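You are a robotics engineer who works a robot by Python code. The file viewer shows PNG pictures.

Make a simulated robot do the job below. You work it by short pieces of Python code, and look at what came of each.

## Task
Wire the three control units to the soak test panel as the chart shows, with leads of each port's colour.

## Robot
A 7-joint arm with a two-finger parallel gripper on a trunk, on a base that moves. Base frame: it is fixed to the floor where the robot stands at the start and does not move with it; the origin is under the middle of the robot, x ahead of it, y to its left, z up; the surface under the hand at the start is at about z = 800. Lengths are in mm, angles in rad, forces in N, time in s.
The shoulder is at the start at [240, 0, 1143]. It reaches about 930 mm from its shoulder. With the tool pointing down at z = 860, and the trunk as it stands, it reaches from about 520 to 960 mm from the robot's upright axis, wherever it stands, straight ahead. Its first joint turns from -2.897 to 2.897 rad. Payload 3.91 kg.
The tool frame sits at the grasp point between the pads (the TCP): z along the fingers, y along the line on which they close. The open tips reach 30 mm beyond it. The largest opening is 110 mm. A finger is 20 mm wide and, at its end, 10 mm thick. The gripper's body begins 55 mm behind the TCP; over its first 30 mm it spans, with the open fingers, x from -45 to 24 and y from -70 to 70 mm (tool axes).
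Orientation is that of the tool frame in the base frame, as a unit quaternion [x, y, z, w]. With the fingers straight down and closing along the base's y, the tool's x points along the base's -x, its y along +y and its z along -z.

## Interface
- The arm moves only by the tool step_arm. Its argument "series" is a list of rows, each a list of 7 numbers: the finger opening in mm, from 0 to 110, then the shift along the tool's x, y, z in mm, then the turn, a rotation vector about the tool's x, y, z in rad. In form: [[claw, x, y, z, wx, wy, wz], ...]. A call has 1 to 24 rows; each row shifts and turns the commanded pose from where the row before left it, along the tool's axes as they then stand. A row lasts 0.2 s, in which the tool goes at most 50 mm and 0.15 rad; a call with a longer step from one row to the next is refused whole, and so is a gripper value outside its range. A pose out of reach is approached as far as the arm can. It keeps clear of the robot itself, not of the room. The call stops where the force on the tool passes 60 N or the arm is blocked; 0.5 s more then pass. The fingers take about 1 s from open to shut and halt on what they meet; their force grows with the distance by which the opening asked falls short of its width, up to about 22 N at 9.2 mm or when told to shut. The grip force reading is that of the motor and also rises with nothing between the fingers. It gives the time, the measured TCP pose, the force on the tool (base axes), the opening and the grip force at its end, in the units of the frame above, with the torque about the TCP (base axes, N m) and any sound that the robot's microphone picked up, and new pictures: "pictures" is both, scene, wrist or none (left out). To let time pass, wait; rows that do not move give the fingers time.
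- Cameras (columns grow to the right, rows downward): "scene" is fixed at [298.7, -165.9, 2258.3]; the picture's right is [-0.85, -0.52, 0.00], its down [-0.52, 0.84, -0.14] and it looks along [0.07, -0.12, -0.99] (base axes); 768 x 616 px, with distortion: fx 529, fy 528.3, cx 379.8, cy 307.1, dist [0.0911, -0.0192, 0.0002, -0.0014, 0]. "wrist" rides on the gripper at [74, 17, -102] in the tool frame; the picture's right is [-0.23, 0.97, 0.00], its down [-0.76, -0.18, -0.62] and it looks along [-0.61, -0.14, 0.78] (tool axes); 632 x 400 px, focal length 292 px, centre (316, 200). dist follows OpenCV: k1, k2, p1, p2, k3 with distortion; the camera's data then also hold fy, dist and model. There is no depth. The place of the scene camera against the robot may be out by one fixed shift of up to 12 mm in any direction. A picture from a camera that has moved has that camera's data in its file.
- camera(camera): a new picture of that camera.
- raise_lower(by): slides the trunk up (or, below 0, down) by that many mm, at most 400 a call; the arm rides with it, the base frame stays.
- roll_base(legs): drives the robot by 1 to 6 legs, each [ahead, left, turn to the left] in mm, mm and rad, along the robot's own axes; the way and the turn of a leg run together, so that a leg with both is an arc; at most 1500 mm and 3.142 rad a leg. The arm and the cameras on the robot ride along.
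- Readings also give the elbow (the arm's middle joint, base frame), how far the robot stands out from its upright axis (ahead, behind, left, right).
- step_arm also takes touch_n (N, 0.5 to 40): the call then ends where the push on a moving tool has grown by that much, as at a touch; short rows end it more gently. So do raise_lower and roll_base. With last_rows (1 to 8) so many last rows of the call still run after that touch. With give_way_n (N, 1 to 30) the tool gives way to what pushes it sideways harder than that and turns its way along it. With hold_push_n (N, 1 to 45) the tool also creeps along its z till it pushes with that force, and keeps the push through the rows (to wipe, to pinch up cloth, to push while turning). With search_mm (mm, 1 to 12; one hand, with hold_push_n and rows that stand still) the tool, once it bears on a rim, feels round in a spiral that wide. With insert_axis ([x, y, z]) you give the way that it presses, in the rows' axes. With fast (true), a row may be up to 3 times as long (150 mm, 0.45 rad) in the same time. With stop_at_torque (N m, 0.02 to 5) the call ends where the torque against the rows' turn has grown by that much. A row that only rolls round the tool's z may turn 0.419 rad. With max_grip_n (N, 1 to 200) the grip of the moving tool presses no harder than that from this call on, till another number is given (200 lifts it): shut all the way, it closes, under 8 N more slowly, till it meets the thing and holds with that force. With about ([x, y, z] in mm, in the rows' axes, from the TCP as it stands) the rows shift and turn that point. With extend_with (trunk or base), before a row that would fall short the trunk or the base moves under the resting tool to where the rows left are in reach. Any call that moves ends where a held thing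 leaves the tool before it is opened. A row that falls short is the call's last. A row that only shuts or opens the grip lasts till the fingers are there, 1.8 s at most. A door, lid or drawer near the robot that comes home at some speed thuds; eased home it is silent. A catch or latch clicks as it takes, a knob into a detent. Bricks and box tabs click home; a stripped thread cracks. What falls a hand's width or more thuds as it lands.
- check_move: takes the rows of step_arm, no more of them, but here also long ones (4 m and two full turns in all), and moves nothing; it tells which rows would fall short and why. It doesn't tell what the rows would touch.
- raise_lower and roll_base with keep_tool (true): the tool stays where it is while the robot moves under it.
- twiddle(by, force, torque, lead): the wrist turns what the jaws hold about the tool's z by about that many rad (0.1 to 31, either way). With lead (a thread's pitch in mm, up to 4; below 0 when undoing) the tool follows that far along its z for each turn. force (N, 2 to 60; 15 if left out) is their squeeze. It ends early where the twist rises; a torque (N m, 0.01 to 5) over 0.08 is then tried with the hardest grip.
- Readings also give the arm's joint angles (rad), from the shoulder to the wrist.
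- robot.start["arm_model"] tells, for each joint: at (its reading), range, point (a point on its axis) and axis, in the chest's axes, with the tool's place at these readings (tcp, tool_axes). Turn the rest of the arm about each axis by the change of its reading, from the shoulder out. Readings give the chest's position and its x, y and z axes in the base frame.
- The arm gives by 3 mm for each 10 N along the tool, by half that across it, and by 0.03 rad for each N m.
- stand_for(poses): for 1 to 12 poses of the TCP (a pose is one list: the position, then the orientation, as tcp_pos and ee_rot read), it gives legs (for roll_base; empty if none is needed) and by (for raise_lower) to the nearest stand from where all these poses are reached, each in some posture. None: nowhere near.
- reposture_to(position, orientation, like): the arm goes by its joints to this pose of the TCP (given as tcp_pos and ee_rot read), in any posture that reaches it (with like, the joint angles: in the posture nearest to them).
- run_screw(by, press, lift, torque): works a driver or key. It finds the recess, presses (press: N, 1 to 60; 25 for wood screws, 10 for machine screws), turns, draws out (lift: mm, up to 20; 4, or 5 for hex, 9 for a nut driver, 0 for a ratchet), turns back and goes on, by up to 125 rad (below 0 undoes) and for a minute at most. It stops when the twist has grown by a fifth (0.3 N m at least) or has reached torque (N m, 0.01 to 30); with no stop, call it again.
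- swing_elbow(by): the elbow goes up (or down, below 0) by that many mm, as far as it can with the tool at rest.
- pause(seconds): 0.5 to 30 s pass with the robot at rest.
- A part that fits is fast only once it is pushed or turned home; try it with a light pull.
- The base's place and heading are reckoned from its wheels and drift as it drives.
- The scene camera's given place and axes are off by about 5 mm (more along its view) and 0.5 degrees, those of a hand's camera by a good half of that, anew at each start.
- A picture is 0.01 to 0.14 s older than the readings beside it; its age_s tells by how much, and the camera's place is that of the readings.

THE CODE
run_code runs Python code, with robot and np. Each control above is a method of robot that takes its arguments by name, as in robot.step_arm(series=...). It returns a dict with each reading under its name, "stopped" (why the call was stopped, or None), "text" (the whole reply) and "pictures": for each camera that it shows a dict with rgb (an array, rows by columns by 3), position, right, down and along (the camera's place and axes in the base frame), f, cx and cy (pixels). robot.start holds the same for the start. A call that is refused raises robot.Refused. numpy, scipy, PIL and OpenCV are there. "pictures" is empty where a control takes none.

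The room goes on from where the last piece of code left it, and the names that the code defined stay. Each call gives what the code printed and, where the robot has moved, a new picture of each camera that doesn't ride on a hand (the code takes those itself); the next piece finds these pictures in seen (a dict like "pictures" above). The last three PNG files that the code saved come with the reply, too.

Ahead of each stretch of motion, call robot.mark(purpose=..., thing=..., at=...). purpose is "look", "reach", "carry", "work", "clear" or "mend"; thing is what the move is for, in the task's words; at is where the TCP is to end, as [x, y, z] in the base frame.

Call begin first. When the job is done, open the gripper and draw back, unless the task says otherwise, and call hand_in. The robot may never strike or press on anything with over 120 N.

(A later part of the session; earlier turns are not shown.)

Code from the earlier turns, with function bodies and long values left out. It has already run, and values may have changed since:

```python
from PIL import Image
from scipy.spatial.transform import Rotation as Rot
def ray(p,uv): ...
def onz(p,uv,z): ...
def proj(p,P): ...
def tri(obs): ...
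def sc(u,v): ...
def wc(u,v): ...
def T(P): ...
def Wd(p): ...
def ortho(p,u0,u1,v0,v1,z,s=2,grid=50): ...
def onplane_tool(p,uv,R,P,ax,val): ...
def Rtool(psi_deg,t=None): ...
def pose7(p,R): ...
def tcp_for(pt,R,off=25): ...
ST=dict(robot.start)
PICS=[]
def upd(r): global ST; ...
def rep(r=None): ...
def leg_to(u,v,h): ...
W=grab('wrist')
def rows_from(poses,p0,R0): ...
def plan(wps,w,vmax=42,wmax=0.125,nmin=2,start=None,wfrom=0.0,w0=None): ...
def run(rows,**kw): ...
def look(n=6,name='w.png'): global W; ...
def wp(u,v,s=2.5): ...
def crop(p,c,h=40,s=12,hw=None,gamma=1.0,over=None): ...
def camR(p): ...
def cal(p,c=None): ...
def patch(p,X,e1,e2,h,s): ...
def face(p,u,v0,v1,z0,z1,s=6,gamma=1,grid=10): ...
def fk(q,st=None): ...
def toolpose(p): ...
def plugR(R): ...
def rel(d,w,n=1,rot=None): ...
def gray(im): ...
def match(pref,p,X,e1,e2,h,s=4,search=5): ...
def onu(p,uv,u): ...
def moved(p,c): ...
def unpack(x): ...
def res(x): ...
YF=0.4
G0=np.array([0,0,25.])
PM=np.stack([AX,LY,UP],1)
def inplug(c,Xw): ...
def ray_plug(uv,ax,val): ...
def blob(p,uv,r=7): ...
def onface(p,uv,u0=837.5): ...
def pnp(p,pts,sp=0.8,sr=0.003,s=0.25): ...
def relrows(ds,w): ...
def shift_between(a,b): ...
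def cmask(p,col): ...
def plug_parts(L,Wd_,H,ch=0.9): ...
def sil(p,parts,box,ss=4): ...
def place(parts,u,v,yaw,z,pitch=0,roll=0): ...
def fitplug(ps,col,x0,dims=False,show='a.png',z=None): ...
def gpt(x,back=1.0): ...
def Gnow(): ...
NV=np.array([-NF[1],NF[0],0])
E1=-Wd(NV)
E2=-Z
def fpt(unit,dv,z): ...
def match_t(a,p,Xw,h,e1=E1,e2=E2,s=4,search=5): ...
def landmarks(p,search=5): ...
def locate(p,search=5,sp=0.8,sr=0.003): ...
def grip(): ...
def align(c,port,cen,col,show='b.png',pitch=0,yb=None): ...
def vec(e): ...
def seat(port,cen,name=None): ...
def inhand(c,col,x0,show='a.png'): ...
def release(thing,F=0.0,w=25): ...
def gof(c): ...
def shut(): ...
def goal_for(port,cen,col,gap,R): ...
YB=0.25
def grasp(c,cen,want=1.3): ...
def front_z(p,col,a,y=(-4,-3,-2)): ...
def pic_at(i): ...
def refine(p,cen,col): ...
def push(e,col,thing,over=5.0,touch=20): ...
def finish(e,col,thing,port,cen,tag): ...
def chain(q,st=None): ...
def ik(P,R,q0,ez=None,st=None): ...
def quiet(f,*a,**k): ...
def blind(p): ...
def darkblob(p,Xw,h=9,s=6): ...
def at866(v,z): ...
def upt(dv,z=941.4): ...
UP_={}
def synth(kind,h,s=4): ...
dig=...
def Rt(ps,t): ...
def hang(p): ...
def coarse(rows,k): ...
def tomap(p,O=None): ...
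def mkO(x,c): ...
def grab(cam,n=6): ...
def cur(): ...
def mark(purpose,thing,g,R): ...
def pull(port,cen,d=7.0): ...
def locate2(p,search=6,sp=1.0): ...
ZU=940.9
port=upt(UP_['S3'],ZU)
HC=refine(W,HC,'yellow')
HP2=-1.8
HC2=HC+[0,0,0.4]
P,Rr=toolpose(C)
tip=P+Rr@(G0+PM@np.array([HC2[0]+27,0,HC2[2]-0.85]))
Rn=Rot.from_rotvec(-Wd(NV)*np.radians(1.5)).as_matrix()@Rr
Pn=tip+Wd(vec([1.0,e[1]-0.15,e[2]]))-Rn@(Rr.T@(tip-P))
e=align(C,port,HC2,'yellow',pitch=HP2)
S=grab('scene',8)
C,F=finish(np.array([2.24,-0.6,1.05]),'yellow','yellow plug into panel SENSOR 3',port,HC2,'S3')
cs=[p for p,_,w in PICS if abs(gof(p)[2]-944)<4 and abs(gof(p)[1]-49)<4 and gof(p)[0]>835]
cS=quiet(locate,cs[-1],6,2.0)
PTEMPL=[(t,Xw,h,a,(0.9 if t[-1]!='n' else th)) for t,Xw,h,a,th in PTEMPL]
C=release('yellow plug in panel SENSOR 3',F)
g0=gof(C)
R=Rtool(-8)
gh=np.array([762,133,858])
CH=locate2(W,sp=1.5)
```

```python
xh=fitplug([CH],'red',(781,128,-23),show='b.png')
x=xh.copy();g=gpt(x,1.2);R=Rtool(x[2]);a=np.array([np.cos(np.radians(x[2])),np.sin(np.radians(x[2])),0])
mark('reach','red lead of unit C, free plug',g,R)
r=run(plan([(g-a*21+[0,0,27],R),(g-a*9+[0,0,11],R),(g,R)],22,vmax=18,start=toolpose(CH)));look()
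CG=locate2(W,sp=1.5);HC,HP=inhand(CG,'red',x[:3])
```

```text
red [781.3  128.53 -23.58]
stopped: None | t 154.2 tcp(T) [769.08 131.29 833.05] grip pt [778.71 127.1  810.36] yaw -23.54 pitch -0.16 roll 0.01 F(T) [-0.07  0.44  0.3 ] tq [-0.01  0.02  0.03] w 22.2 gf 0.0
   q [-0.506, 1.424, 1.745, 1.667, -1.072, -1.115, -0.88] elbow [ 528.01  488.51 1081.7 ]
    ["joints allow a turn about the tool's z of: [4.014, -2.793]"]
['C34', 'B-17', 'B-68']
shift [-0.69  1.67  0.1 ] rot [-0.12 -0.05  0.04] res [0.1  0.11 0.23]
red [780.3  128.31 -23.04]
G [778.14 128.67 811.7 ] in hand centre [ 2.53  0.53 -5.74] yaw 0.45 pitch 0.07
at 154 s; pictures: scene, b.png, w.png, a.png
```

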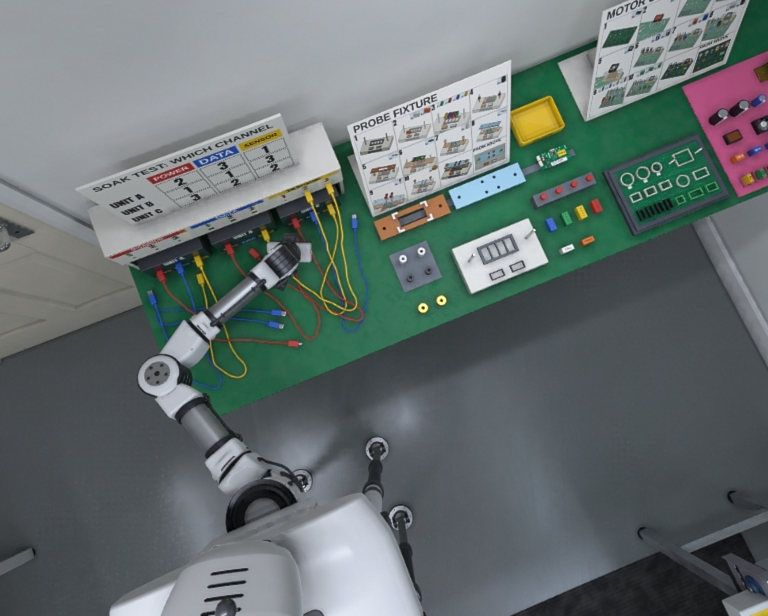

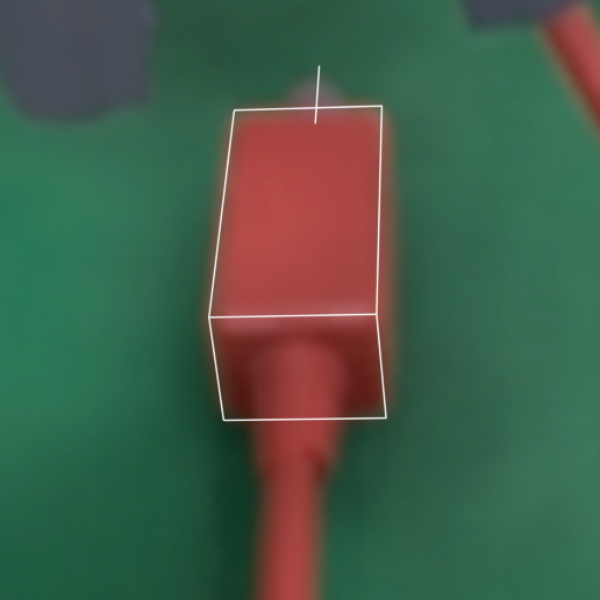

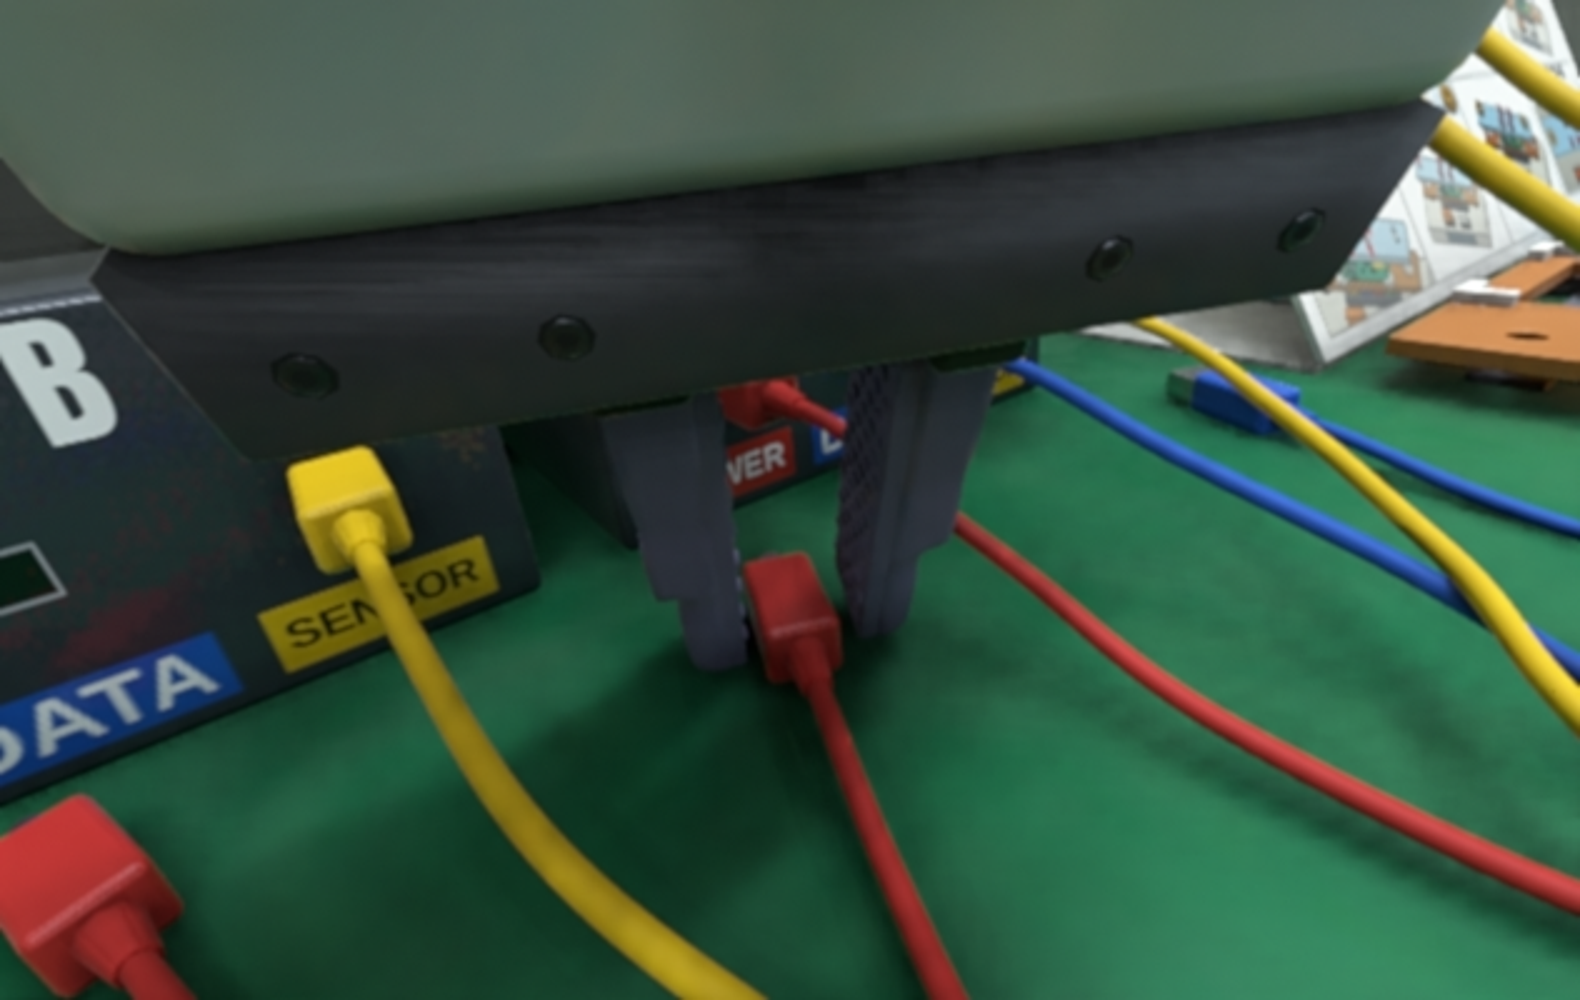

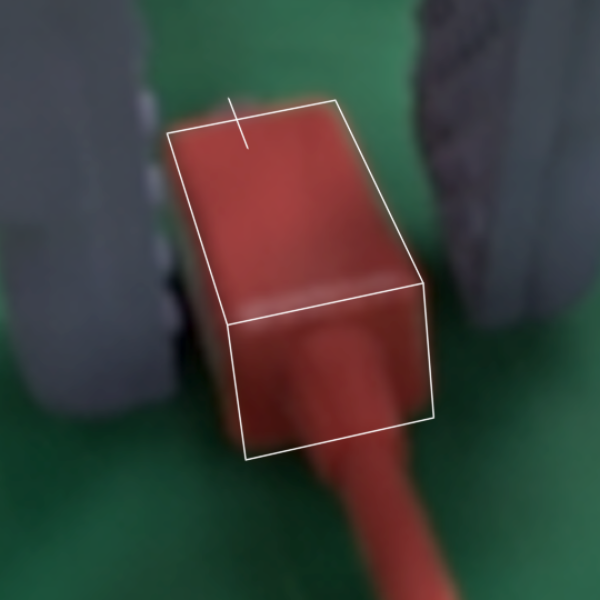

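```python
import inspect
look(6);print(ST['width'],Gnow(),gof(CG),HC,HP)
```

```text
22.2 [778.71 127.1  810.36] [778.14 128.67 811.7 ] [ 2.53  0.53 -5.74] 0.06663941200028706
at 154 s; pictures: w.png
```

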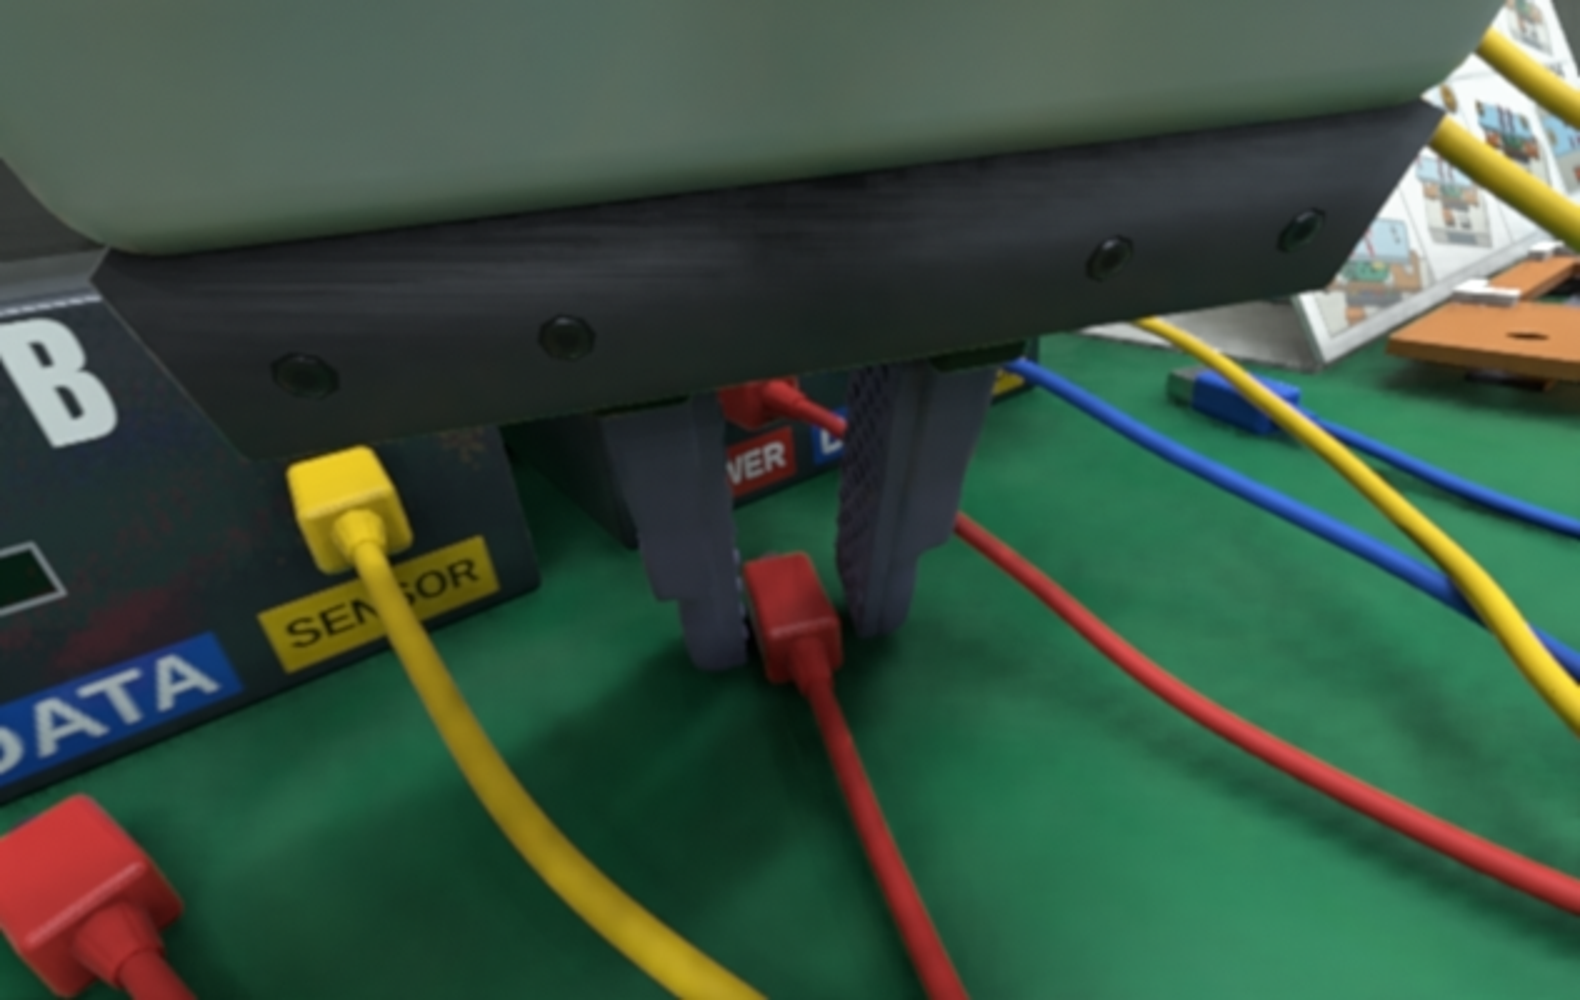

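```python
print(YB)
CG,HC,HP=grasp(CG,HC)
look(4)
print(gof(CG))
sc=grab('scene',4)
im=ortho(sc,430,900,-160,620,803,1.6,50)
print(type(im))
Image.fromarray(im).save('s.png') if isinstance(im,np.ndarray) else im.save('s.png')
```

```text
0.25
width 13.9 grip 21.3 F [-0.52 -0.13  0.8 ]
['C34', 'B-17', 'B-68']
pnp shift [-0.07  0.51  0.81] rot [-0.07 -0.08  0.03] res [0.12 0.08 0.26]
in hand [ 0.49 -0.18 -4.24] pitch 0.07
[780.29 128.51 810.19]
<class 'numpy.ndarray'>
at 155 s; pictures: scene, w.png, s.png
```

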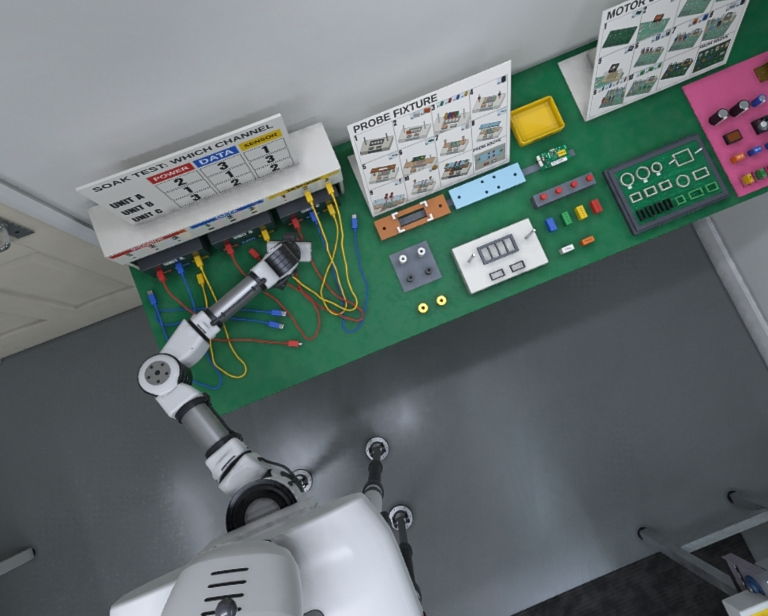

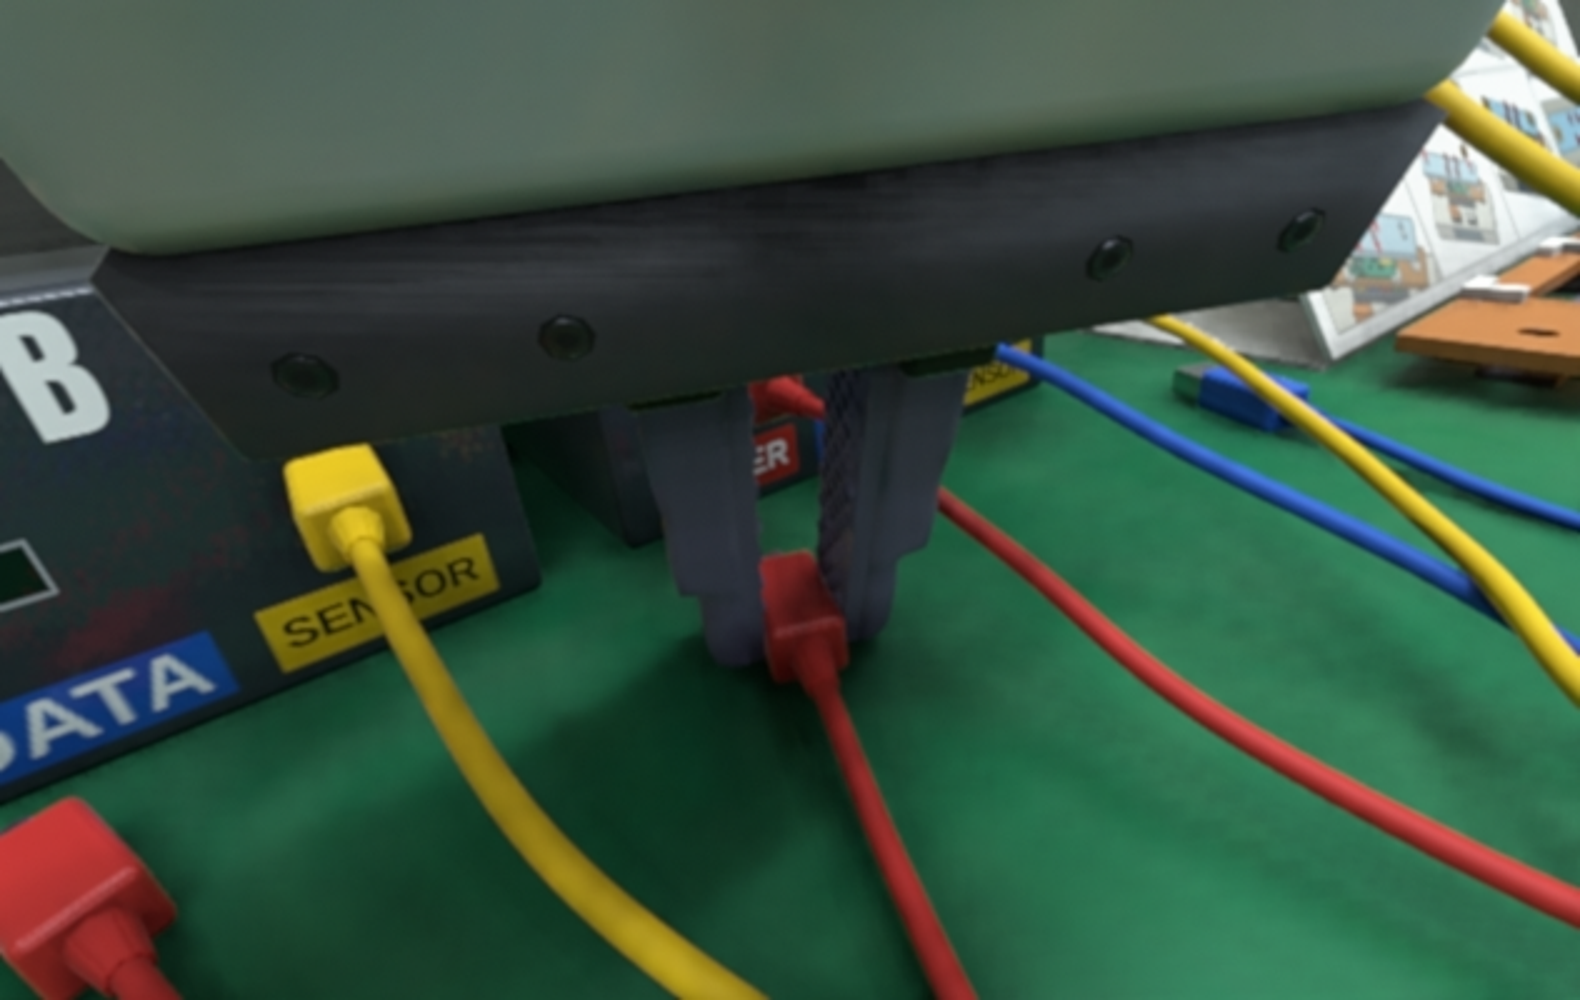

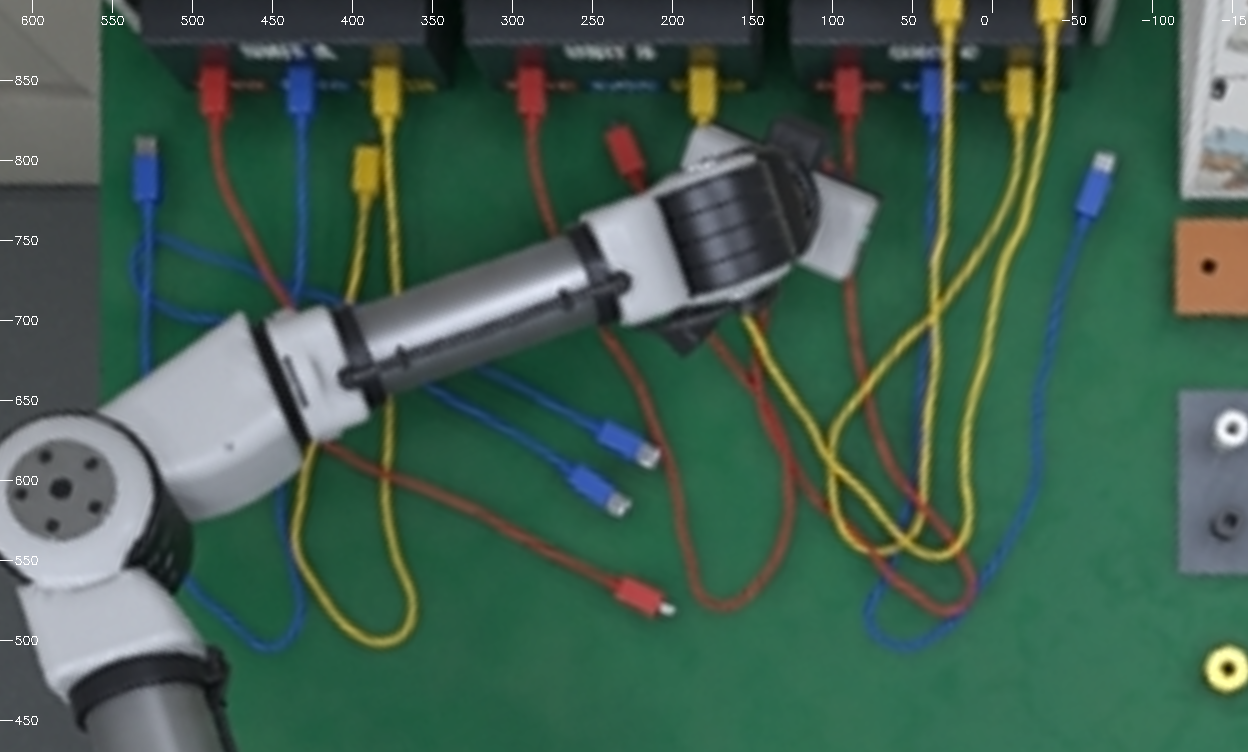

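```python
port=upt(UP_['P3'],ZU);R=Rtool(YF);g=goal_for(port,HC,'red',6,R);print(g)
g0=gof(CG)
TH='red lead, unit C POWER to panel POWER 3'
mark('carry',TH,g,R)
rows=plan([(g0+[-15,7,44],Rtool(-21)),(np.array([765,215,915.]),Rtool(-11)),(g+[-22,-4,0],R),(g,R)],0,start=toolpose(CG))
print(len(rows));r=run(rows)
look(6);C=locate(W,6,2.0);HC=refine(W,HC,'red');e=align(C,port,HC,'red',pitch=HP)
```

```text
[826.19 388.88 945.14]
11
stopped: None | t 157.6 tcp(T) [815.6  387.15 965.69] grip pt [826.28 387.18 943.08] yaw 0.09 pitch 0.27 roll 0.03 F(T) [-0.43  0.43 -0.6 ] tq [-0.01  0.02  0.02] w 13.9 gf 22.3
   q [-0.927, 1.55, 1.538, 1.681, -1.243, -1.29, -0.796] elbow [ 444.74  616.75 1137.5 ]
    ["joints allow a turn about the tool's z of: [3.84, -3.84]"]
['B0', 'B-17', 'B0p', 'P1', 'P2', 'P2n', 'D1', 'D2', 'D2n', 'D3', 'P1n', 'D1n']
pnp shift [-1.6  -1.42  0.82] rot [ 0.17 -0.1   0.14] res [0.16 0.09 0.38 0.08 0.13 0.52 0.27 0.23 0.67 0.11 0.13 0.58]
height from edge -4.63, from bench -4.24
G [824.87 386.32 944.06] to go (in, left, up): [7.31 2.6  1.29]
at 158 s; pictures: scene, w.png, b.png
```

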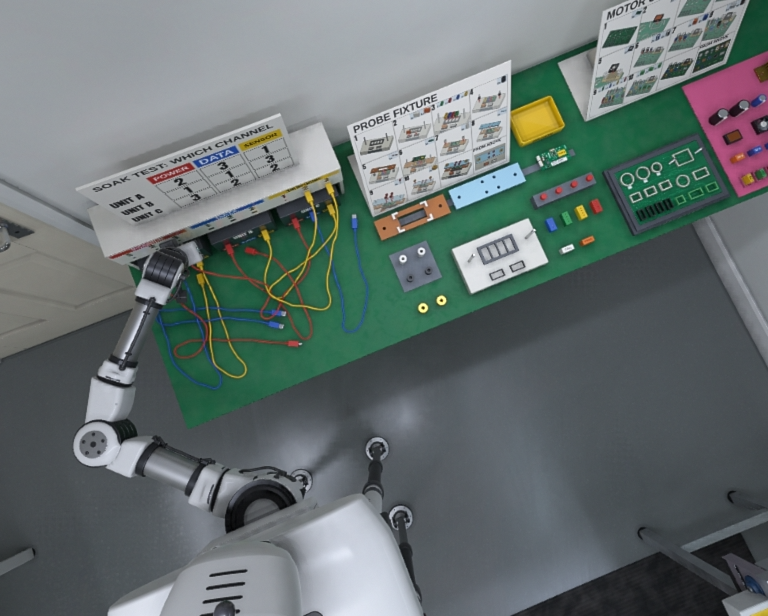

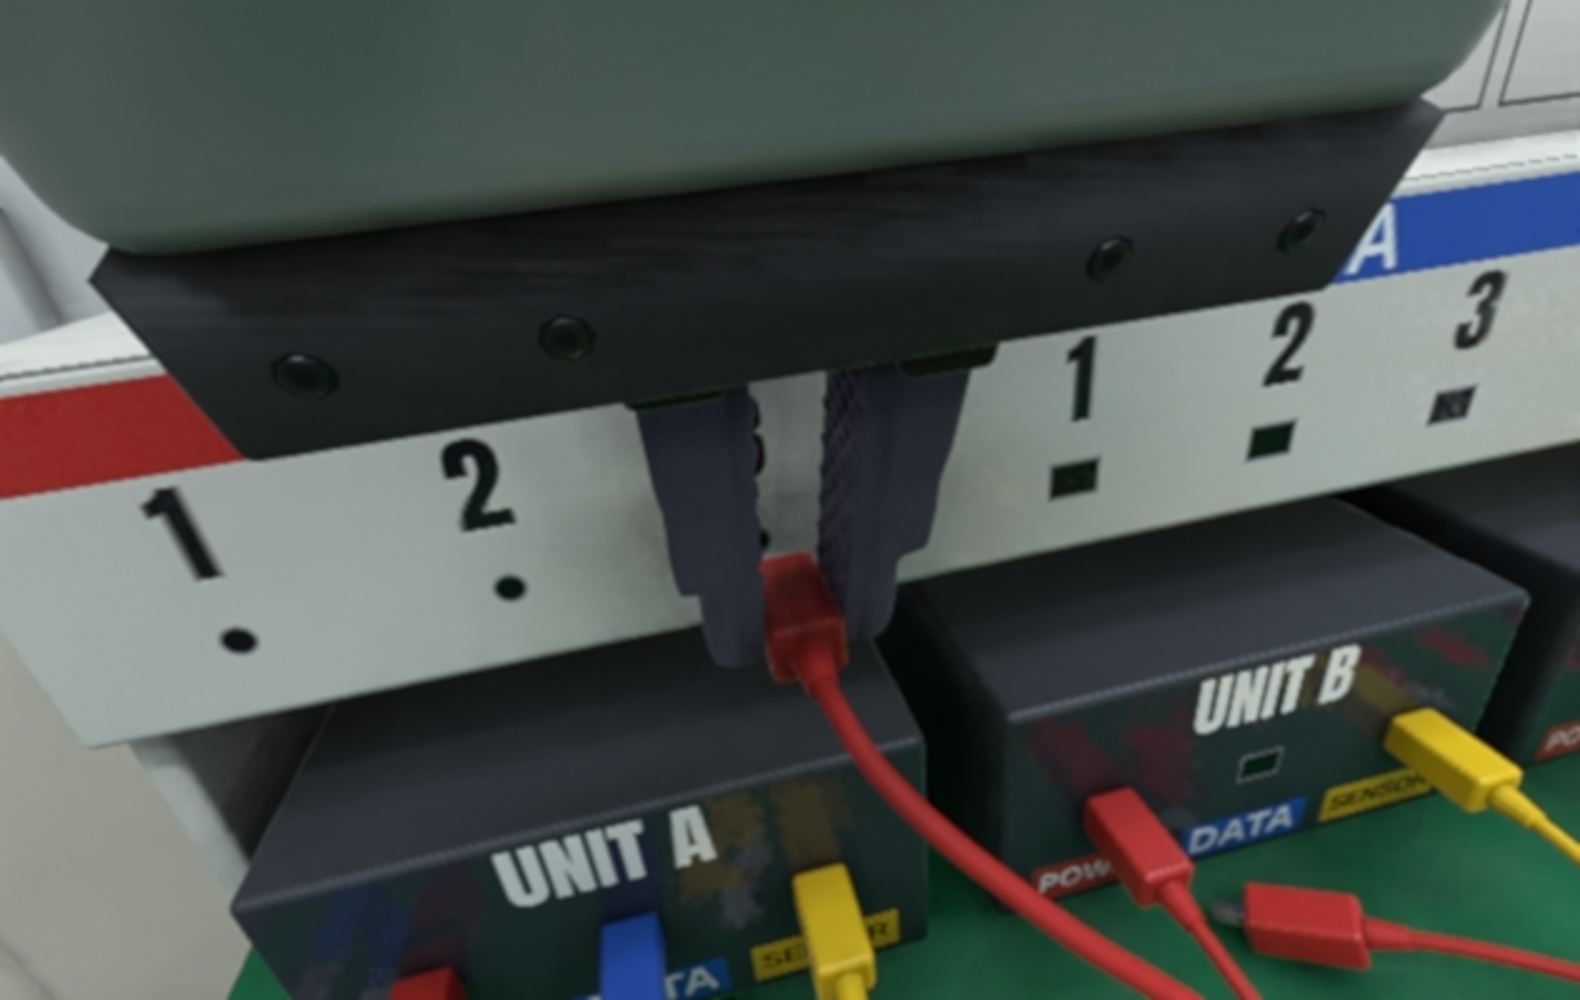

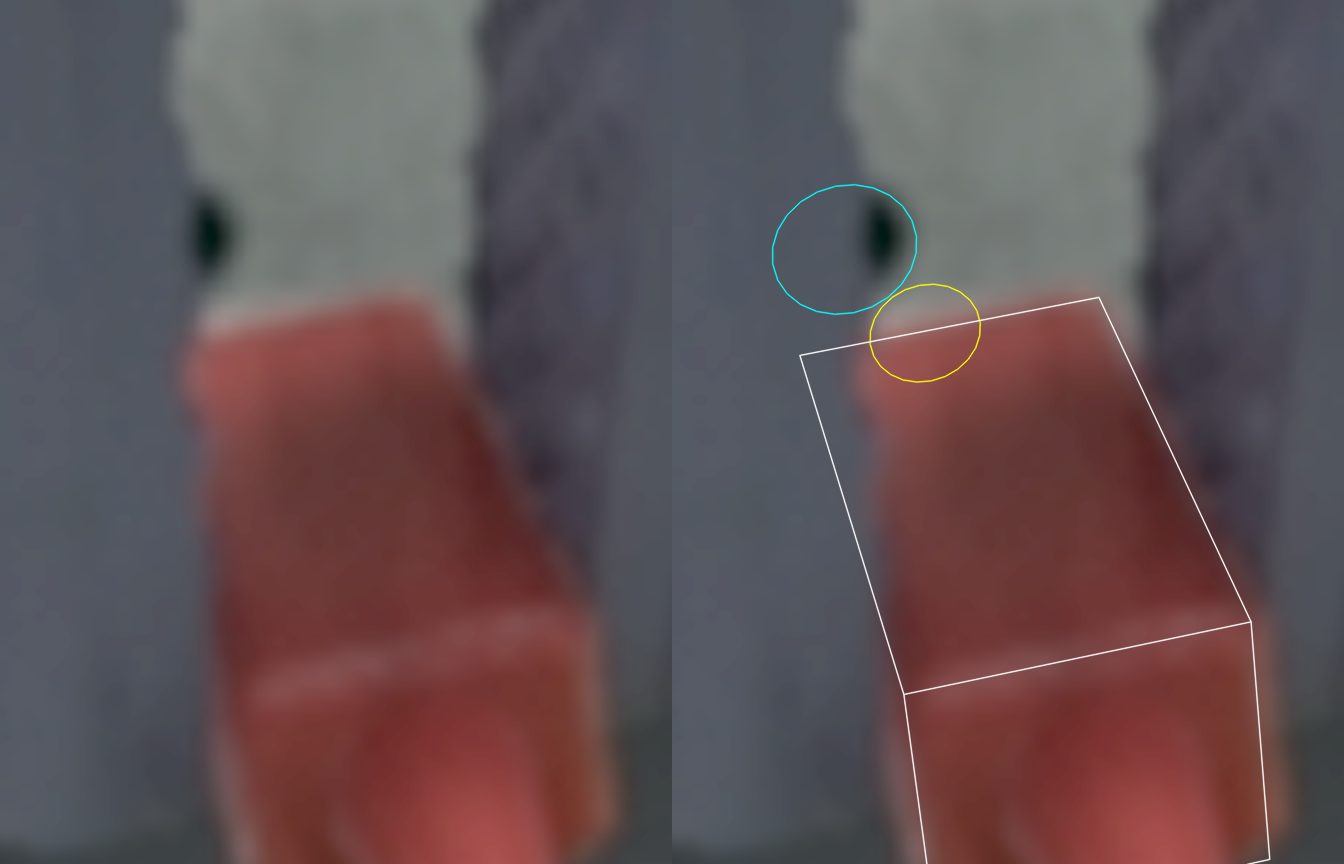

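```python
r=run(relrows([vec([2.6,1.4,0.7]),vec([2.0,0.9,0.4])],0))
look(6);C=locate(W,6,2.0);e=align(C,port,HC,'red',pitch=HP)
```

```text
stopped: None | t 158.3 tcp(T) [820.29 390.72 967.3 ] grip pt [830.95 390.76 944.69] yaw 0.09 pitch 0.23 roll 0.07 F(T) [ 0.15 -0.38 -0.2 ] tq [-0.02 -0.03  0.  ] w 13.9 gf 21.7
   q [-0.92, 1.548, 1.534, 1.658, -1.246, -1.288, -0.777] elbow [ 444.87  614.86 1139.7 ]
    ["joints allow a turn about the tool's z of: [3.84, -3.84]"]
['B0', 'B-17', 'B0p', 'P1', 'P2', 'P2n', 'D1', 'D2', 'D2n', 'D3', 'P1n', 'D1n']
pnp shift [-1.17 -1.8  -0.16] rot [ 0.15 -0.14  0.1 ] res [0.16 0.05 0.35 0.07 0.16 0.41 0.29 0.23 0.72 0.08 0.08 0.58]
G [830.02 389.39 944.79] to go (in, left, up): [ 2.14 -0.42  0.57]
at 158 s; pictures: scene, w.png, b.png
```

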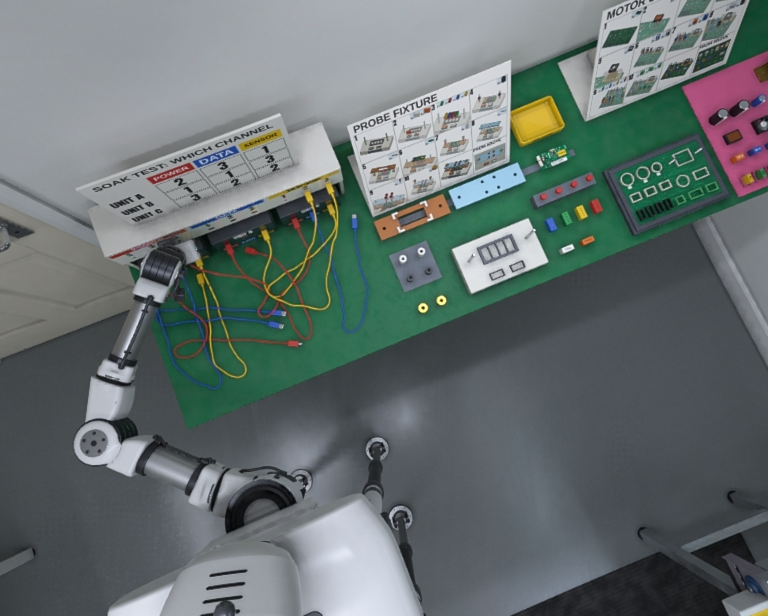

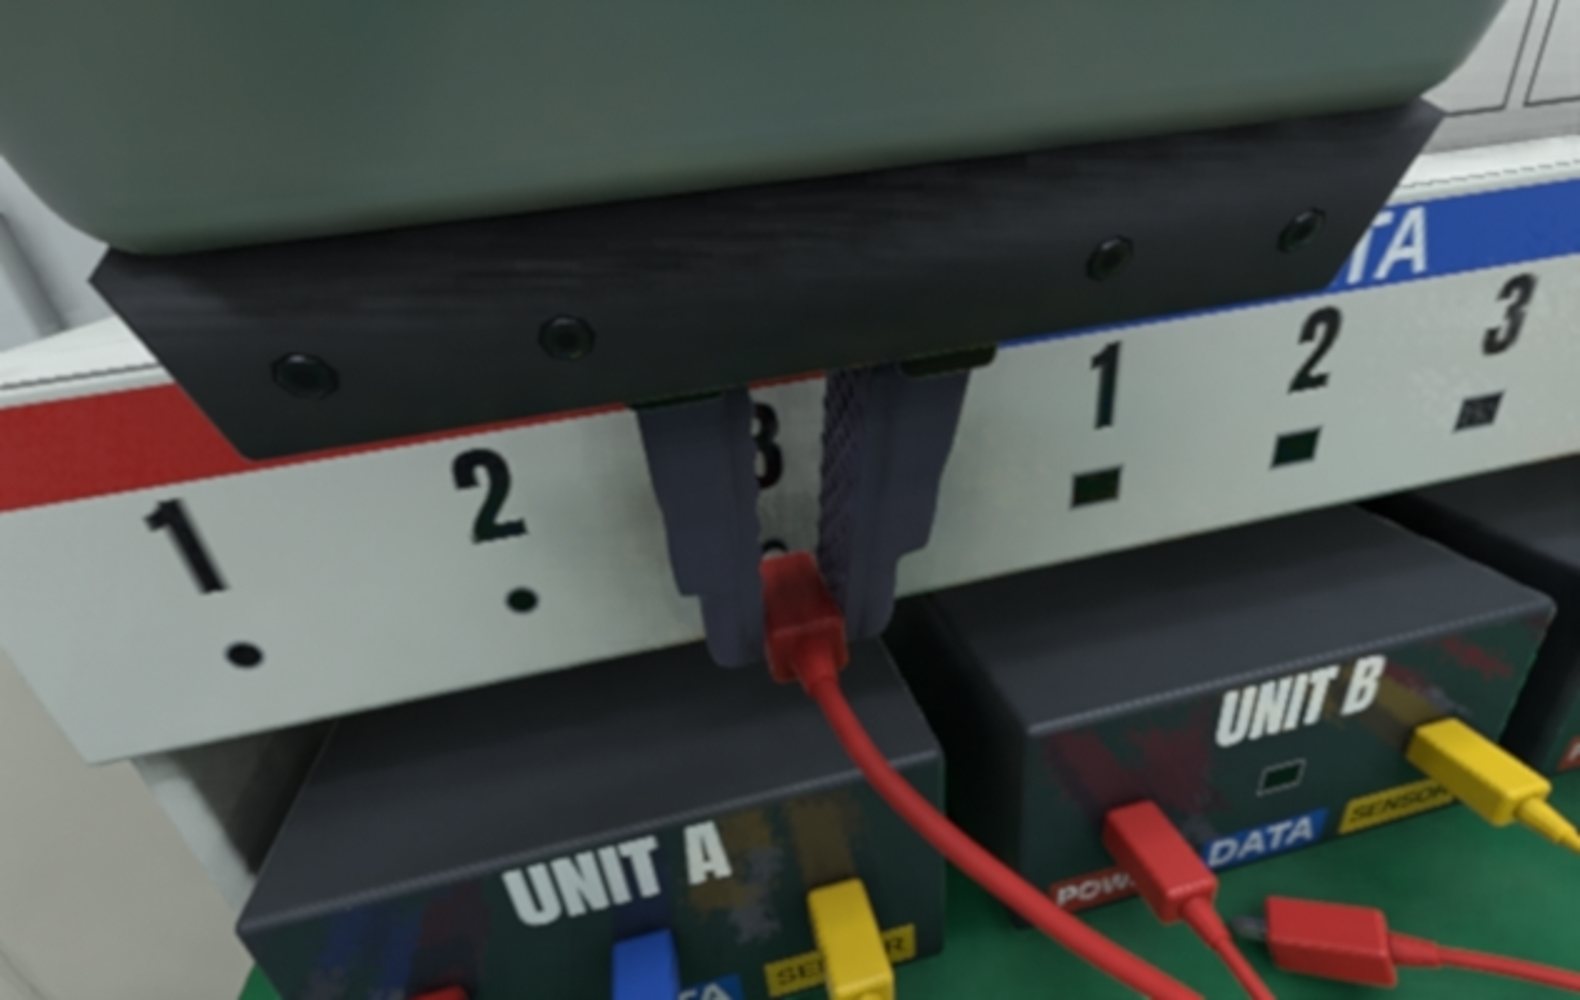

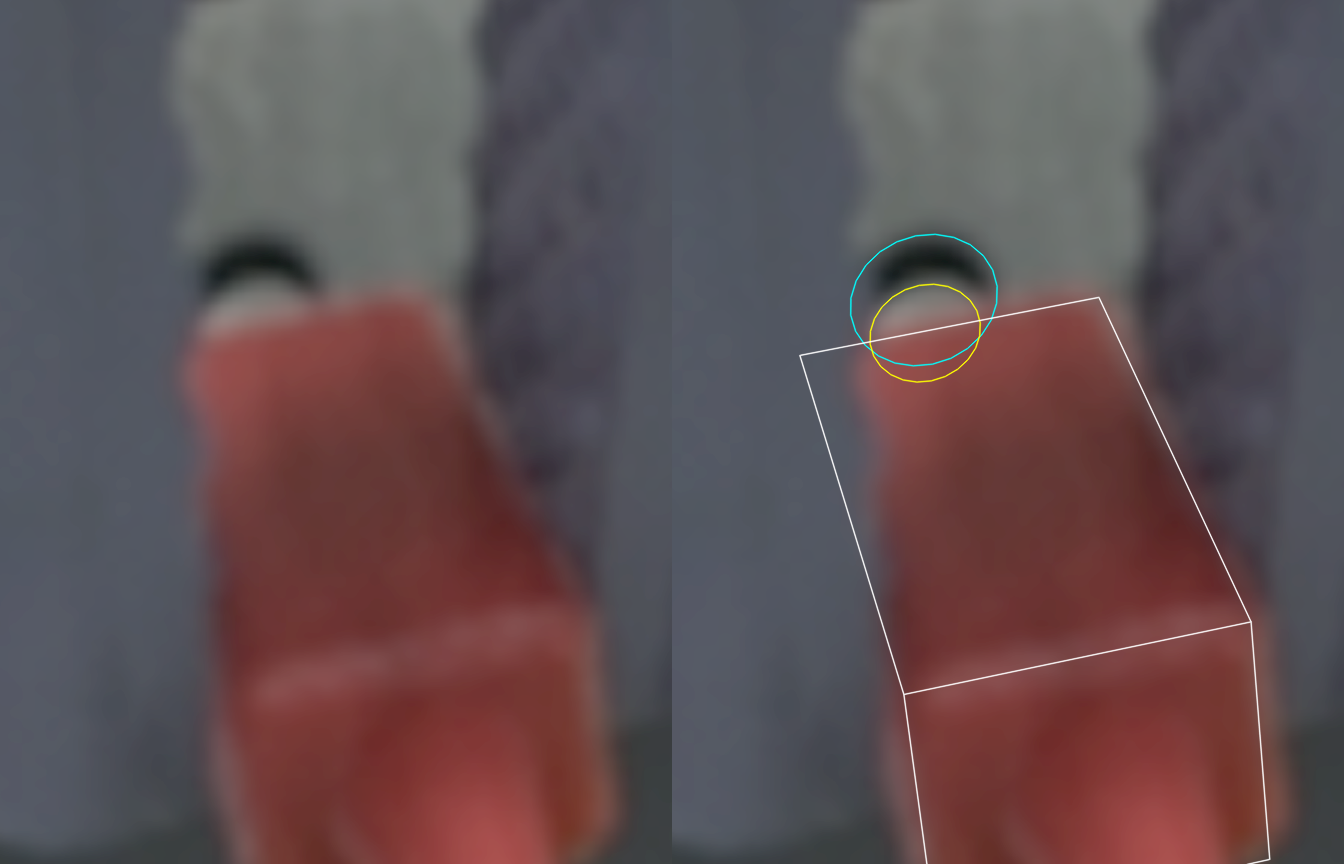

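```python
C,F=finish(e*[1,0.6,0.7],'red',TH,port,HC,'P3')
```

```text
stopped: None | t 160.2 tcp(T) [832.64 390.15 967.21] grip pt [842.95 390.18 944.43] yaw 0.09 pitch -0.64 roll 0.04 F(T) [-12.29  -0.76  -3.4 ] tq [-0.02  0.35  0.01] w 13.9 gf 22.2
   q [-0.883, 1.546, 1.525, 1.593, -1.264, -1.297, -0.742] elbow [ 453.6   605.02 1137.7 ]
    ["joints allow a turn about the tool's z of: [3.665, -3.84]", 'heard: snap']
stopped: None | t 160.7 tcp(T) [832.75 389.82 967.72] grip pt [843.43 389.9  945.12] yaw 0.17 pitch 0.30 roll 0.11 F(T) [ 4.88  0.08 -2.8 ] tq [-0.01 -0.08  0.04] w 13.9 gf 21.5
   q [-0.895, 1.543, 1.525, 1.614, -1.244, -1.286, -0.757] elbow [ 450.61  606.43 1137.8 ]
    ["joints allow a turn about the tool's z of: [3.665, -3.84]"]
['B0', 'B-17', 'B0p', 'P1', 'P2', 'P2n', 'D1', 'D2', 'D2n', 'D1n']
pnp shift [-1.94 -1.1  -0.4 ] rot [ 0.09 -0.14  0.03] res [0.11 0.05 0.44 0.02 0.17 0.41 0.32 0.23 0.86 0.67]
port in plug frame [13.43  0.26 -4.2 ]  body-to-face gap -0.06
pull force 4.9
at 161 s; pictures: scene, w.png
```

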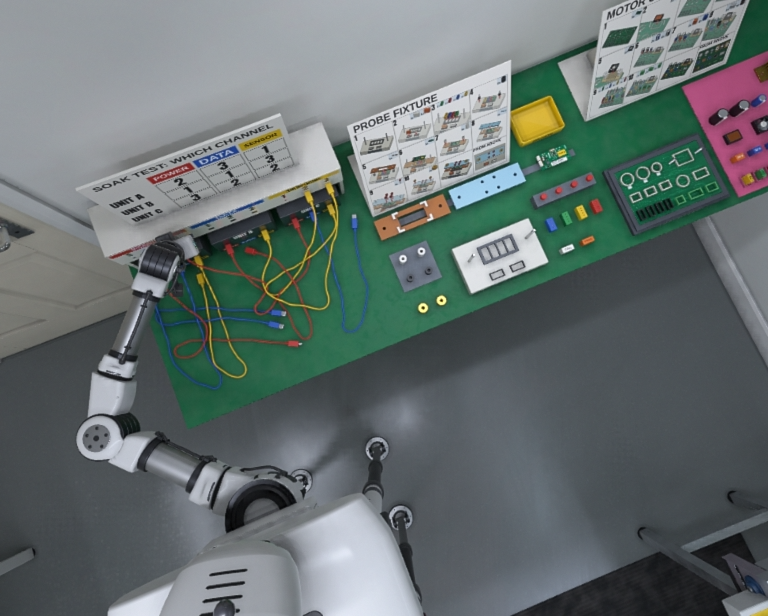

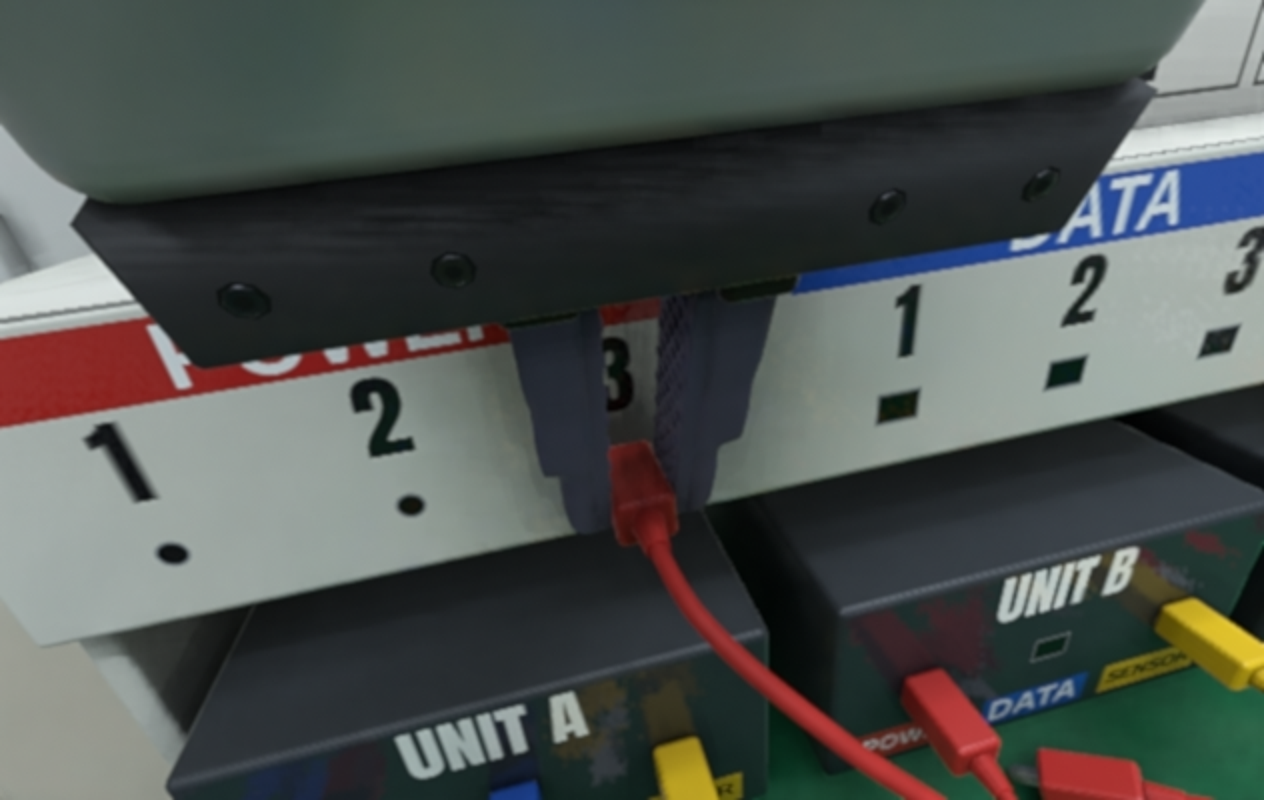

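```python
sc=grab('scene',6)
Image.fromarray(ortho(sc,430,900,-160,620,803,1.9,50)).save('s.png')
print(fitplug([C],'red',(797,250,50)))
```

```text
red [809.25 249.19  64.96]
[809.25 249.19  64.96]
at 161 s; pictures: s.png, a.png
```

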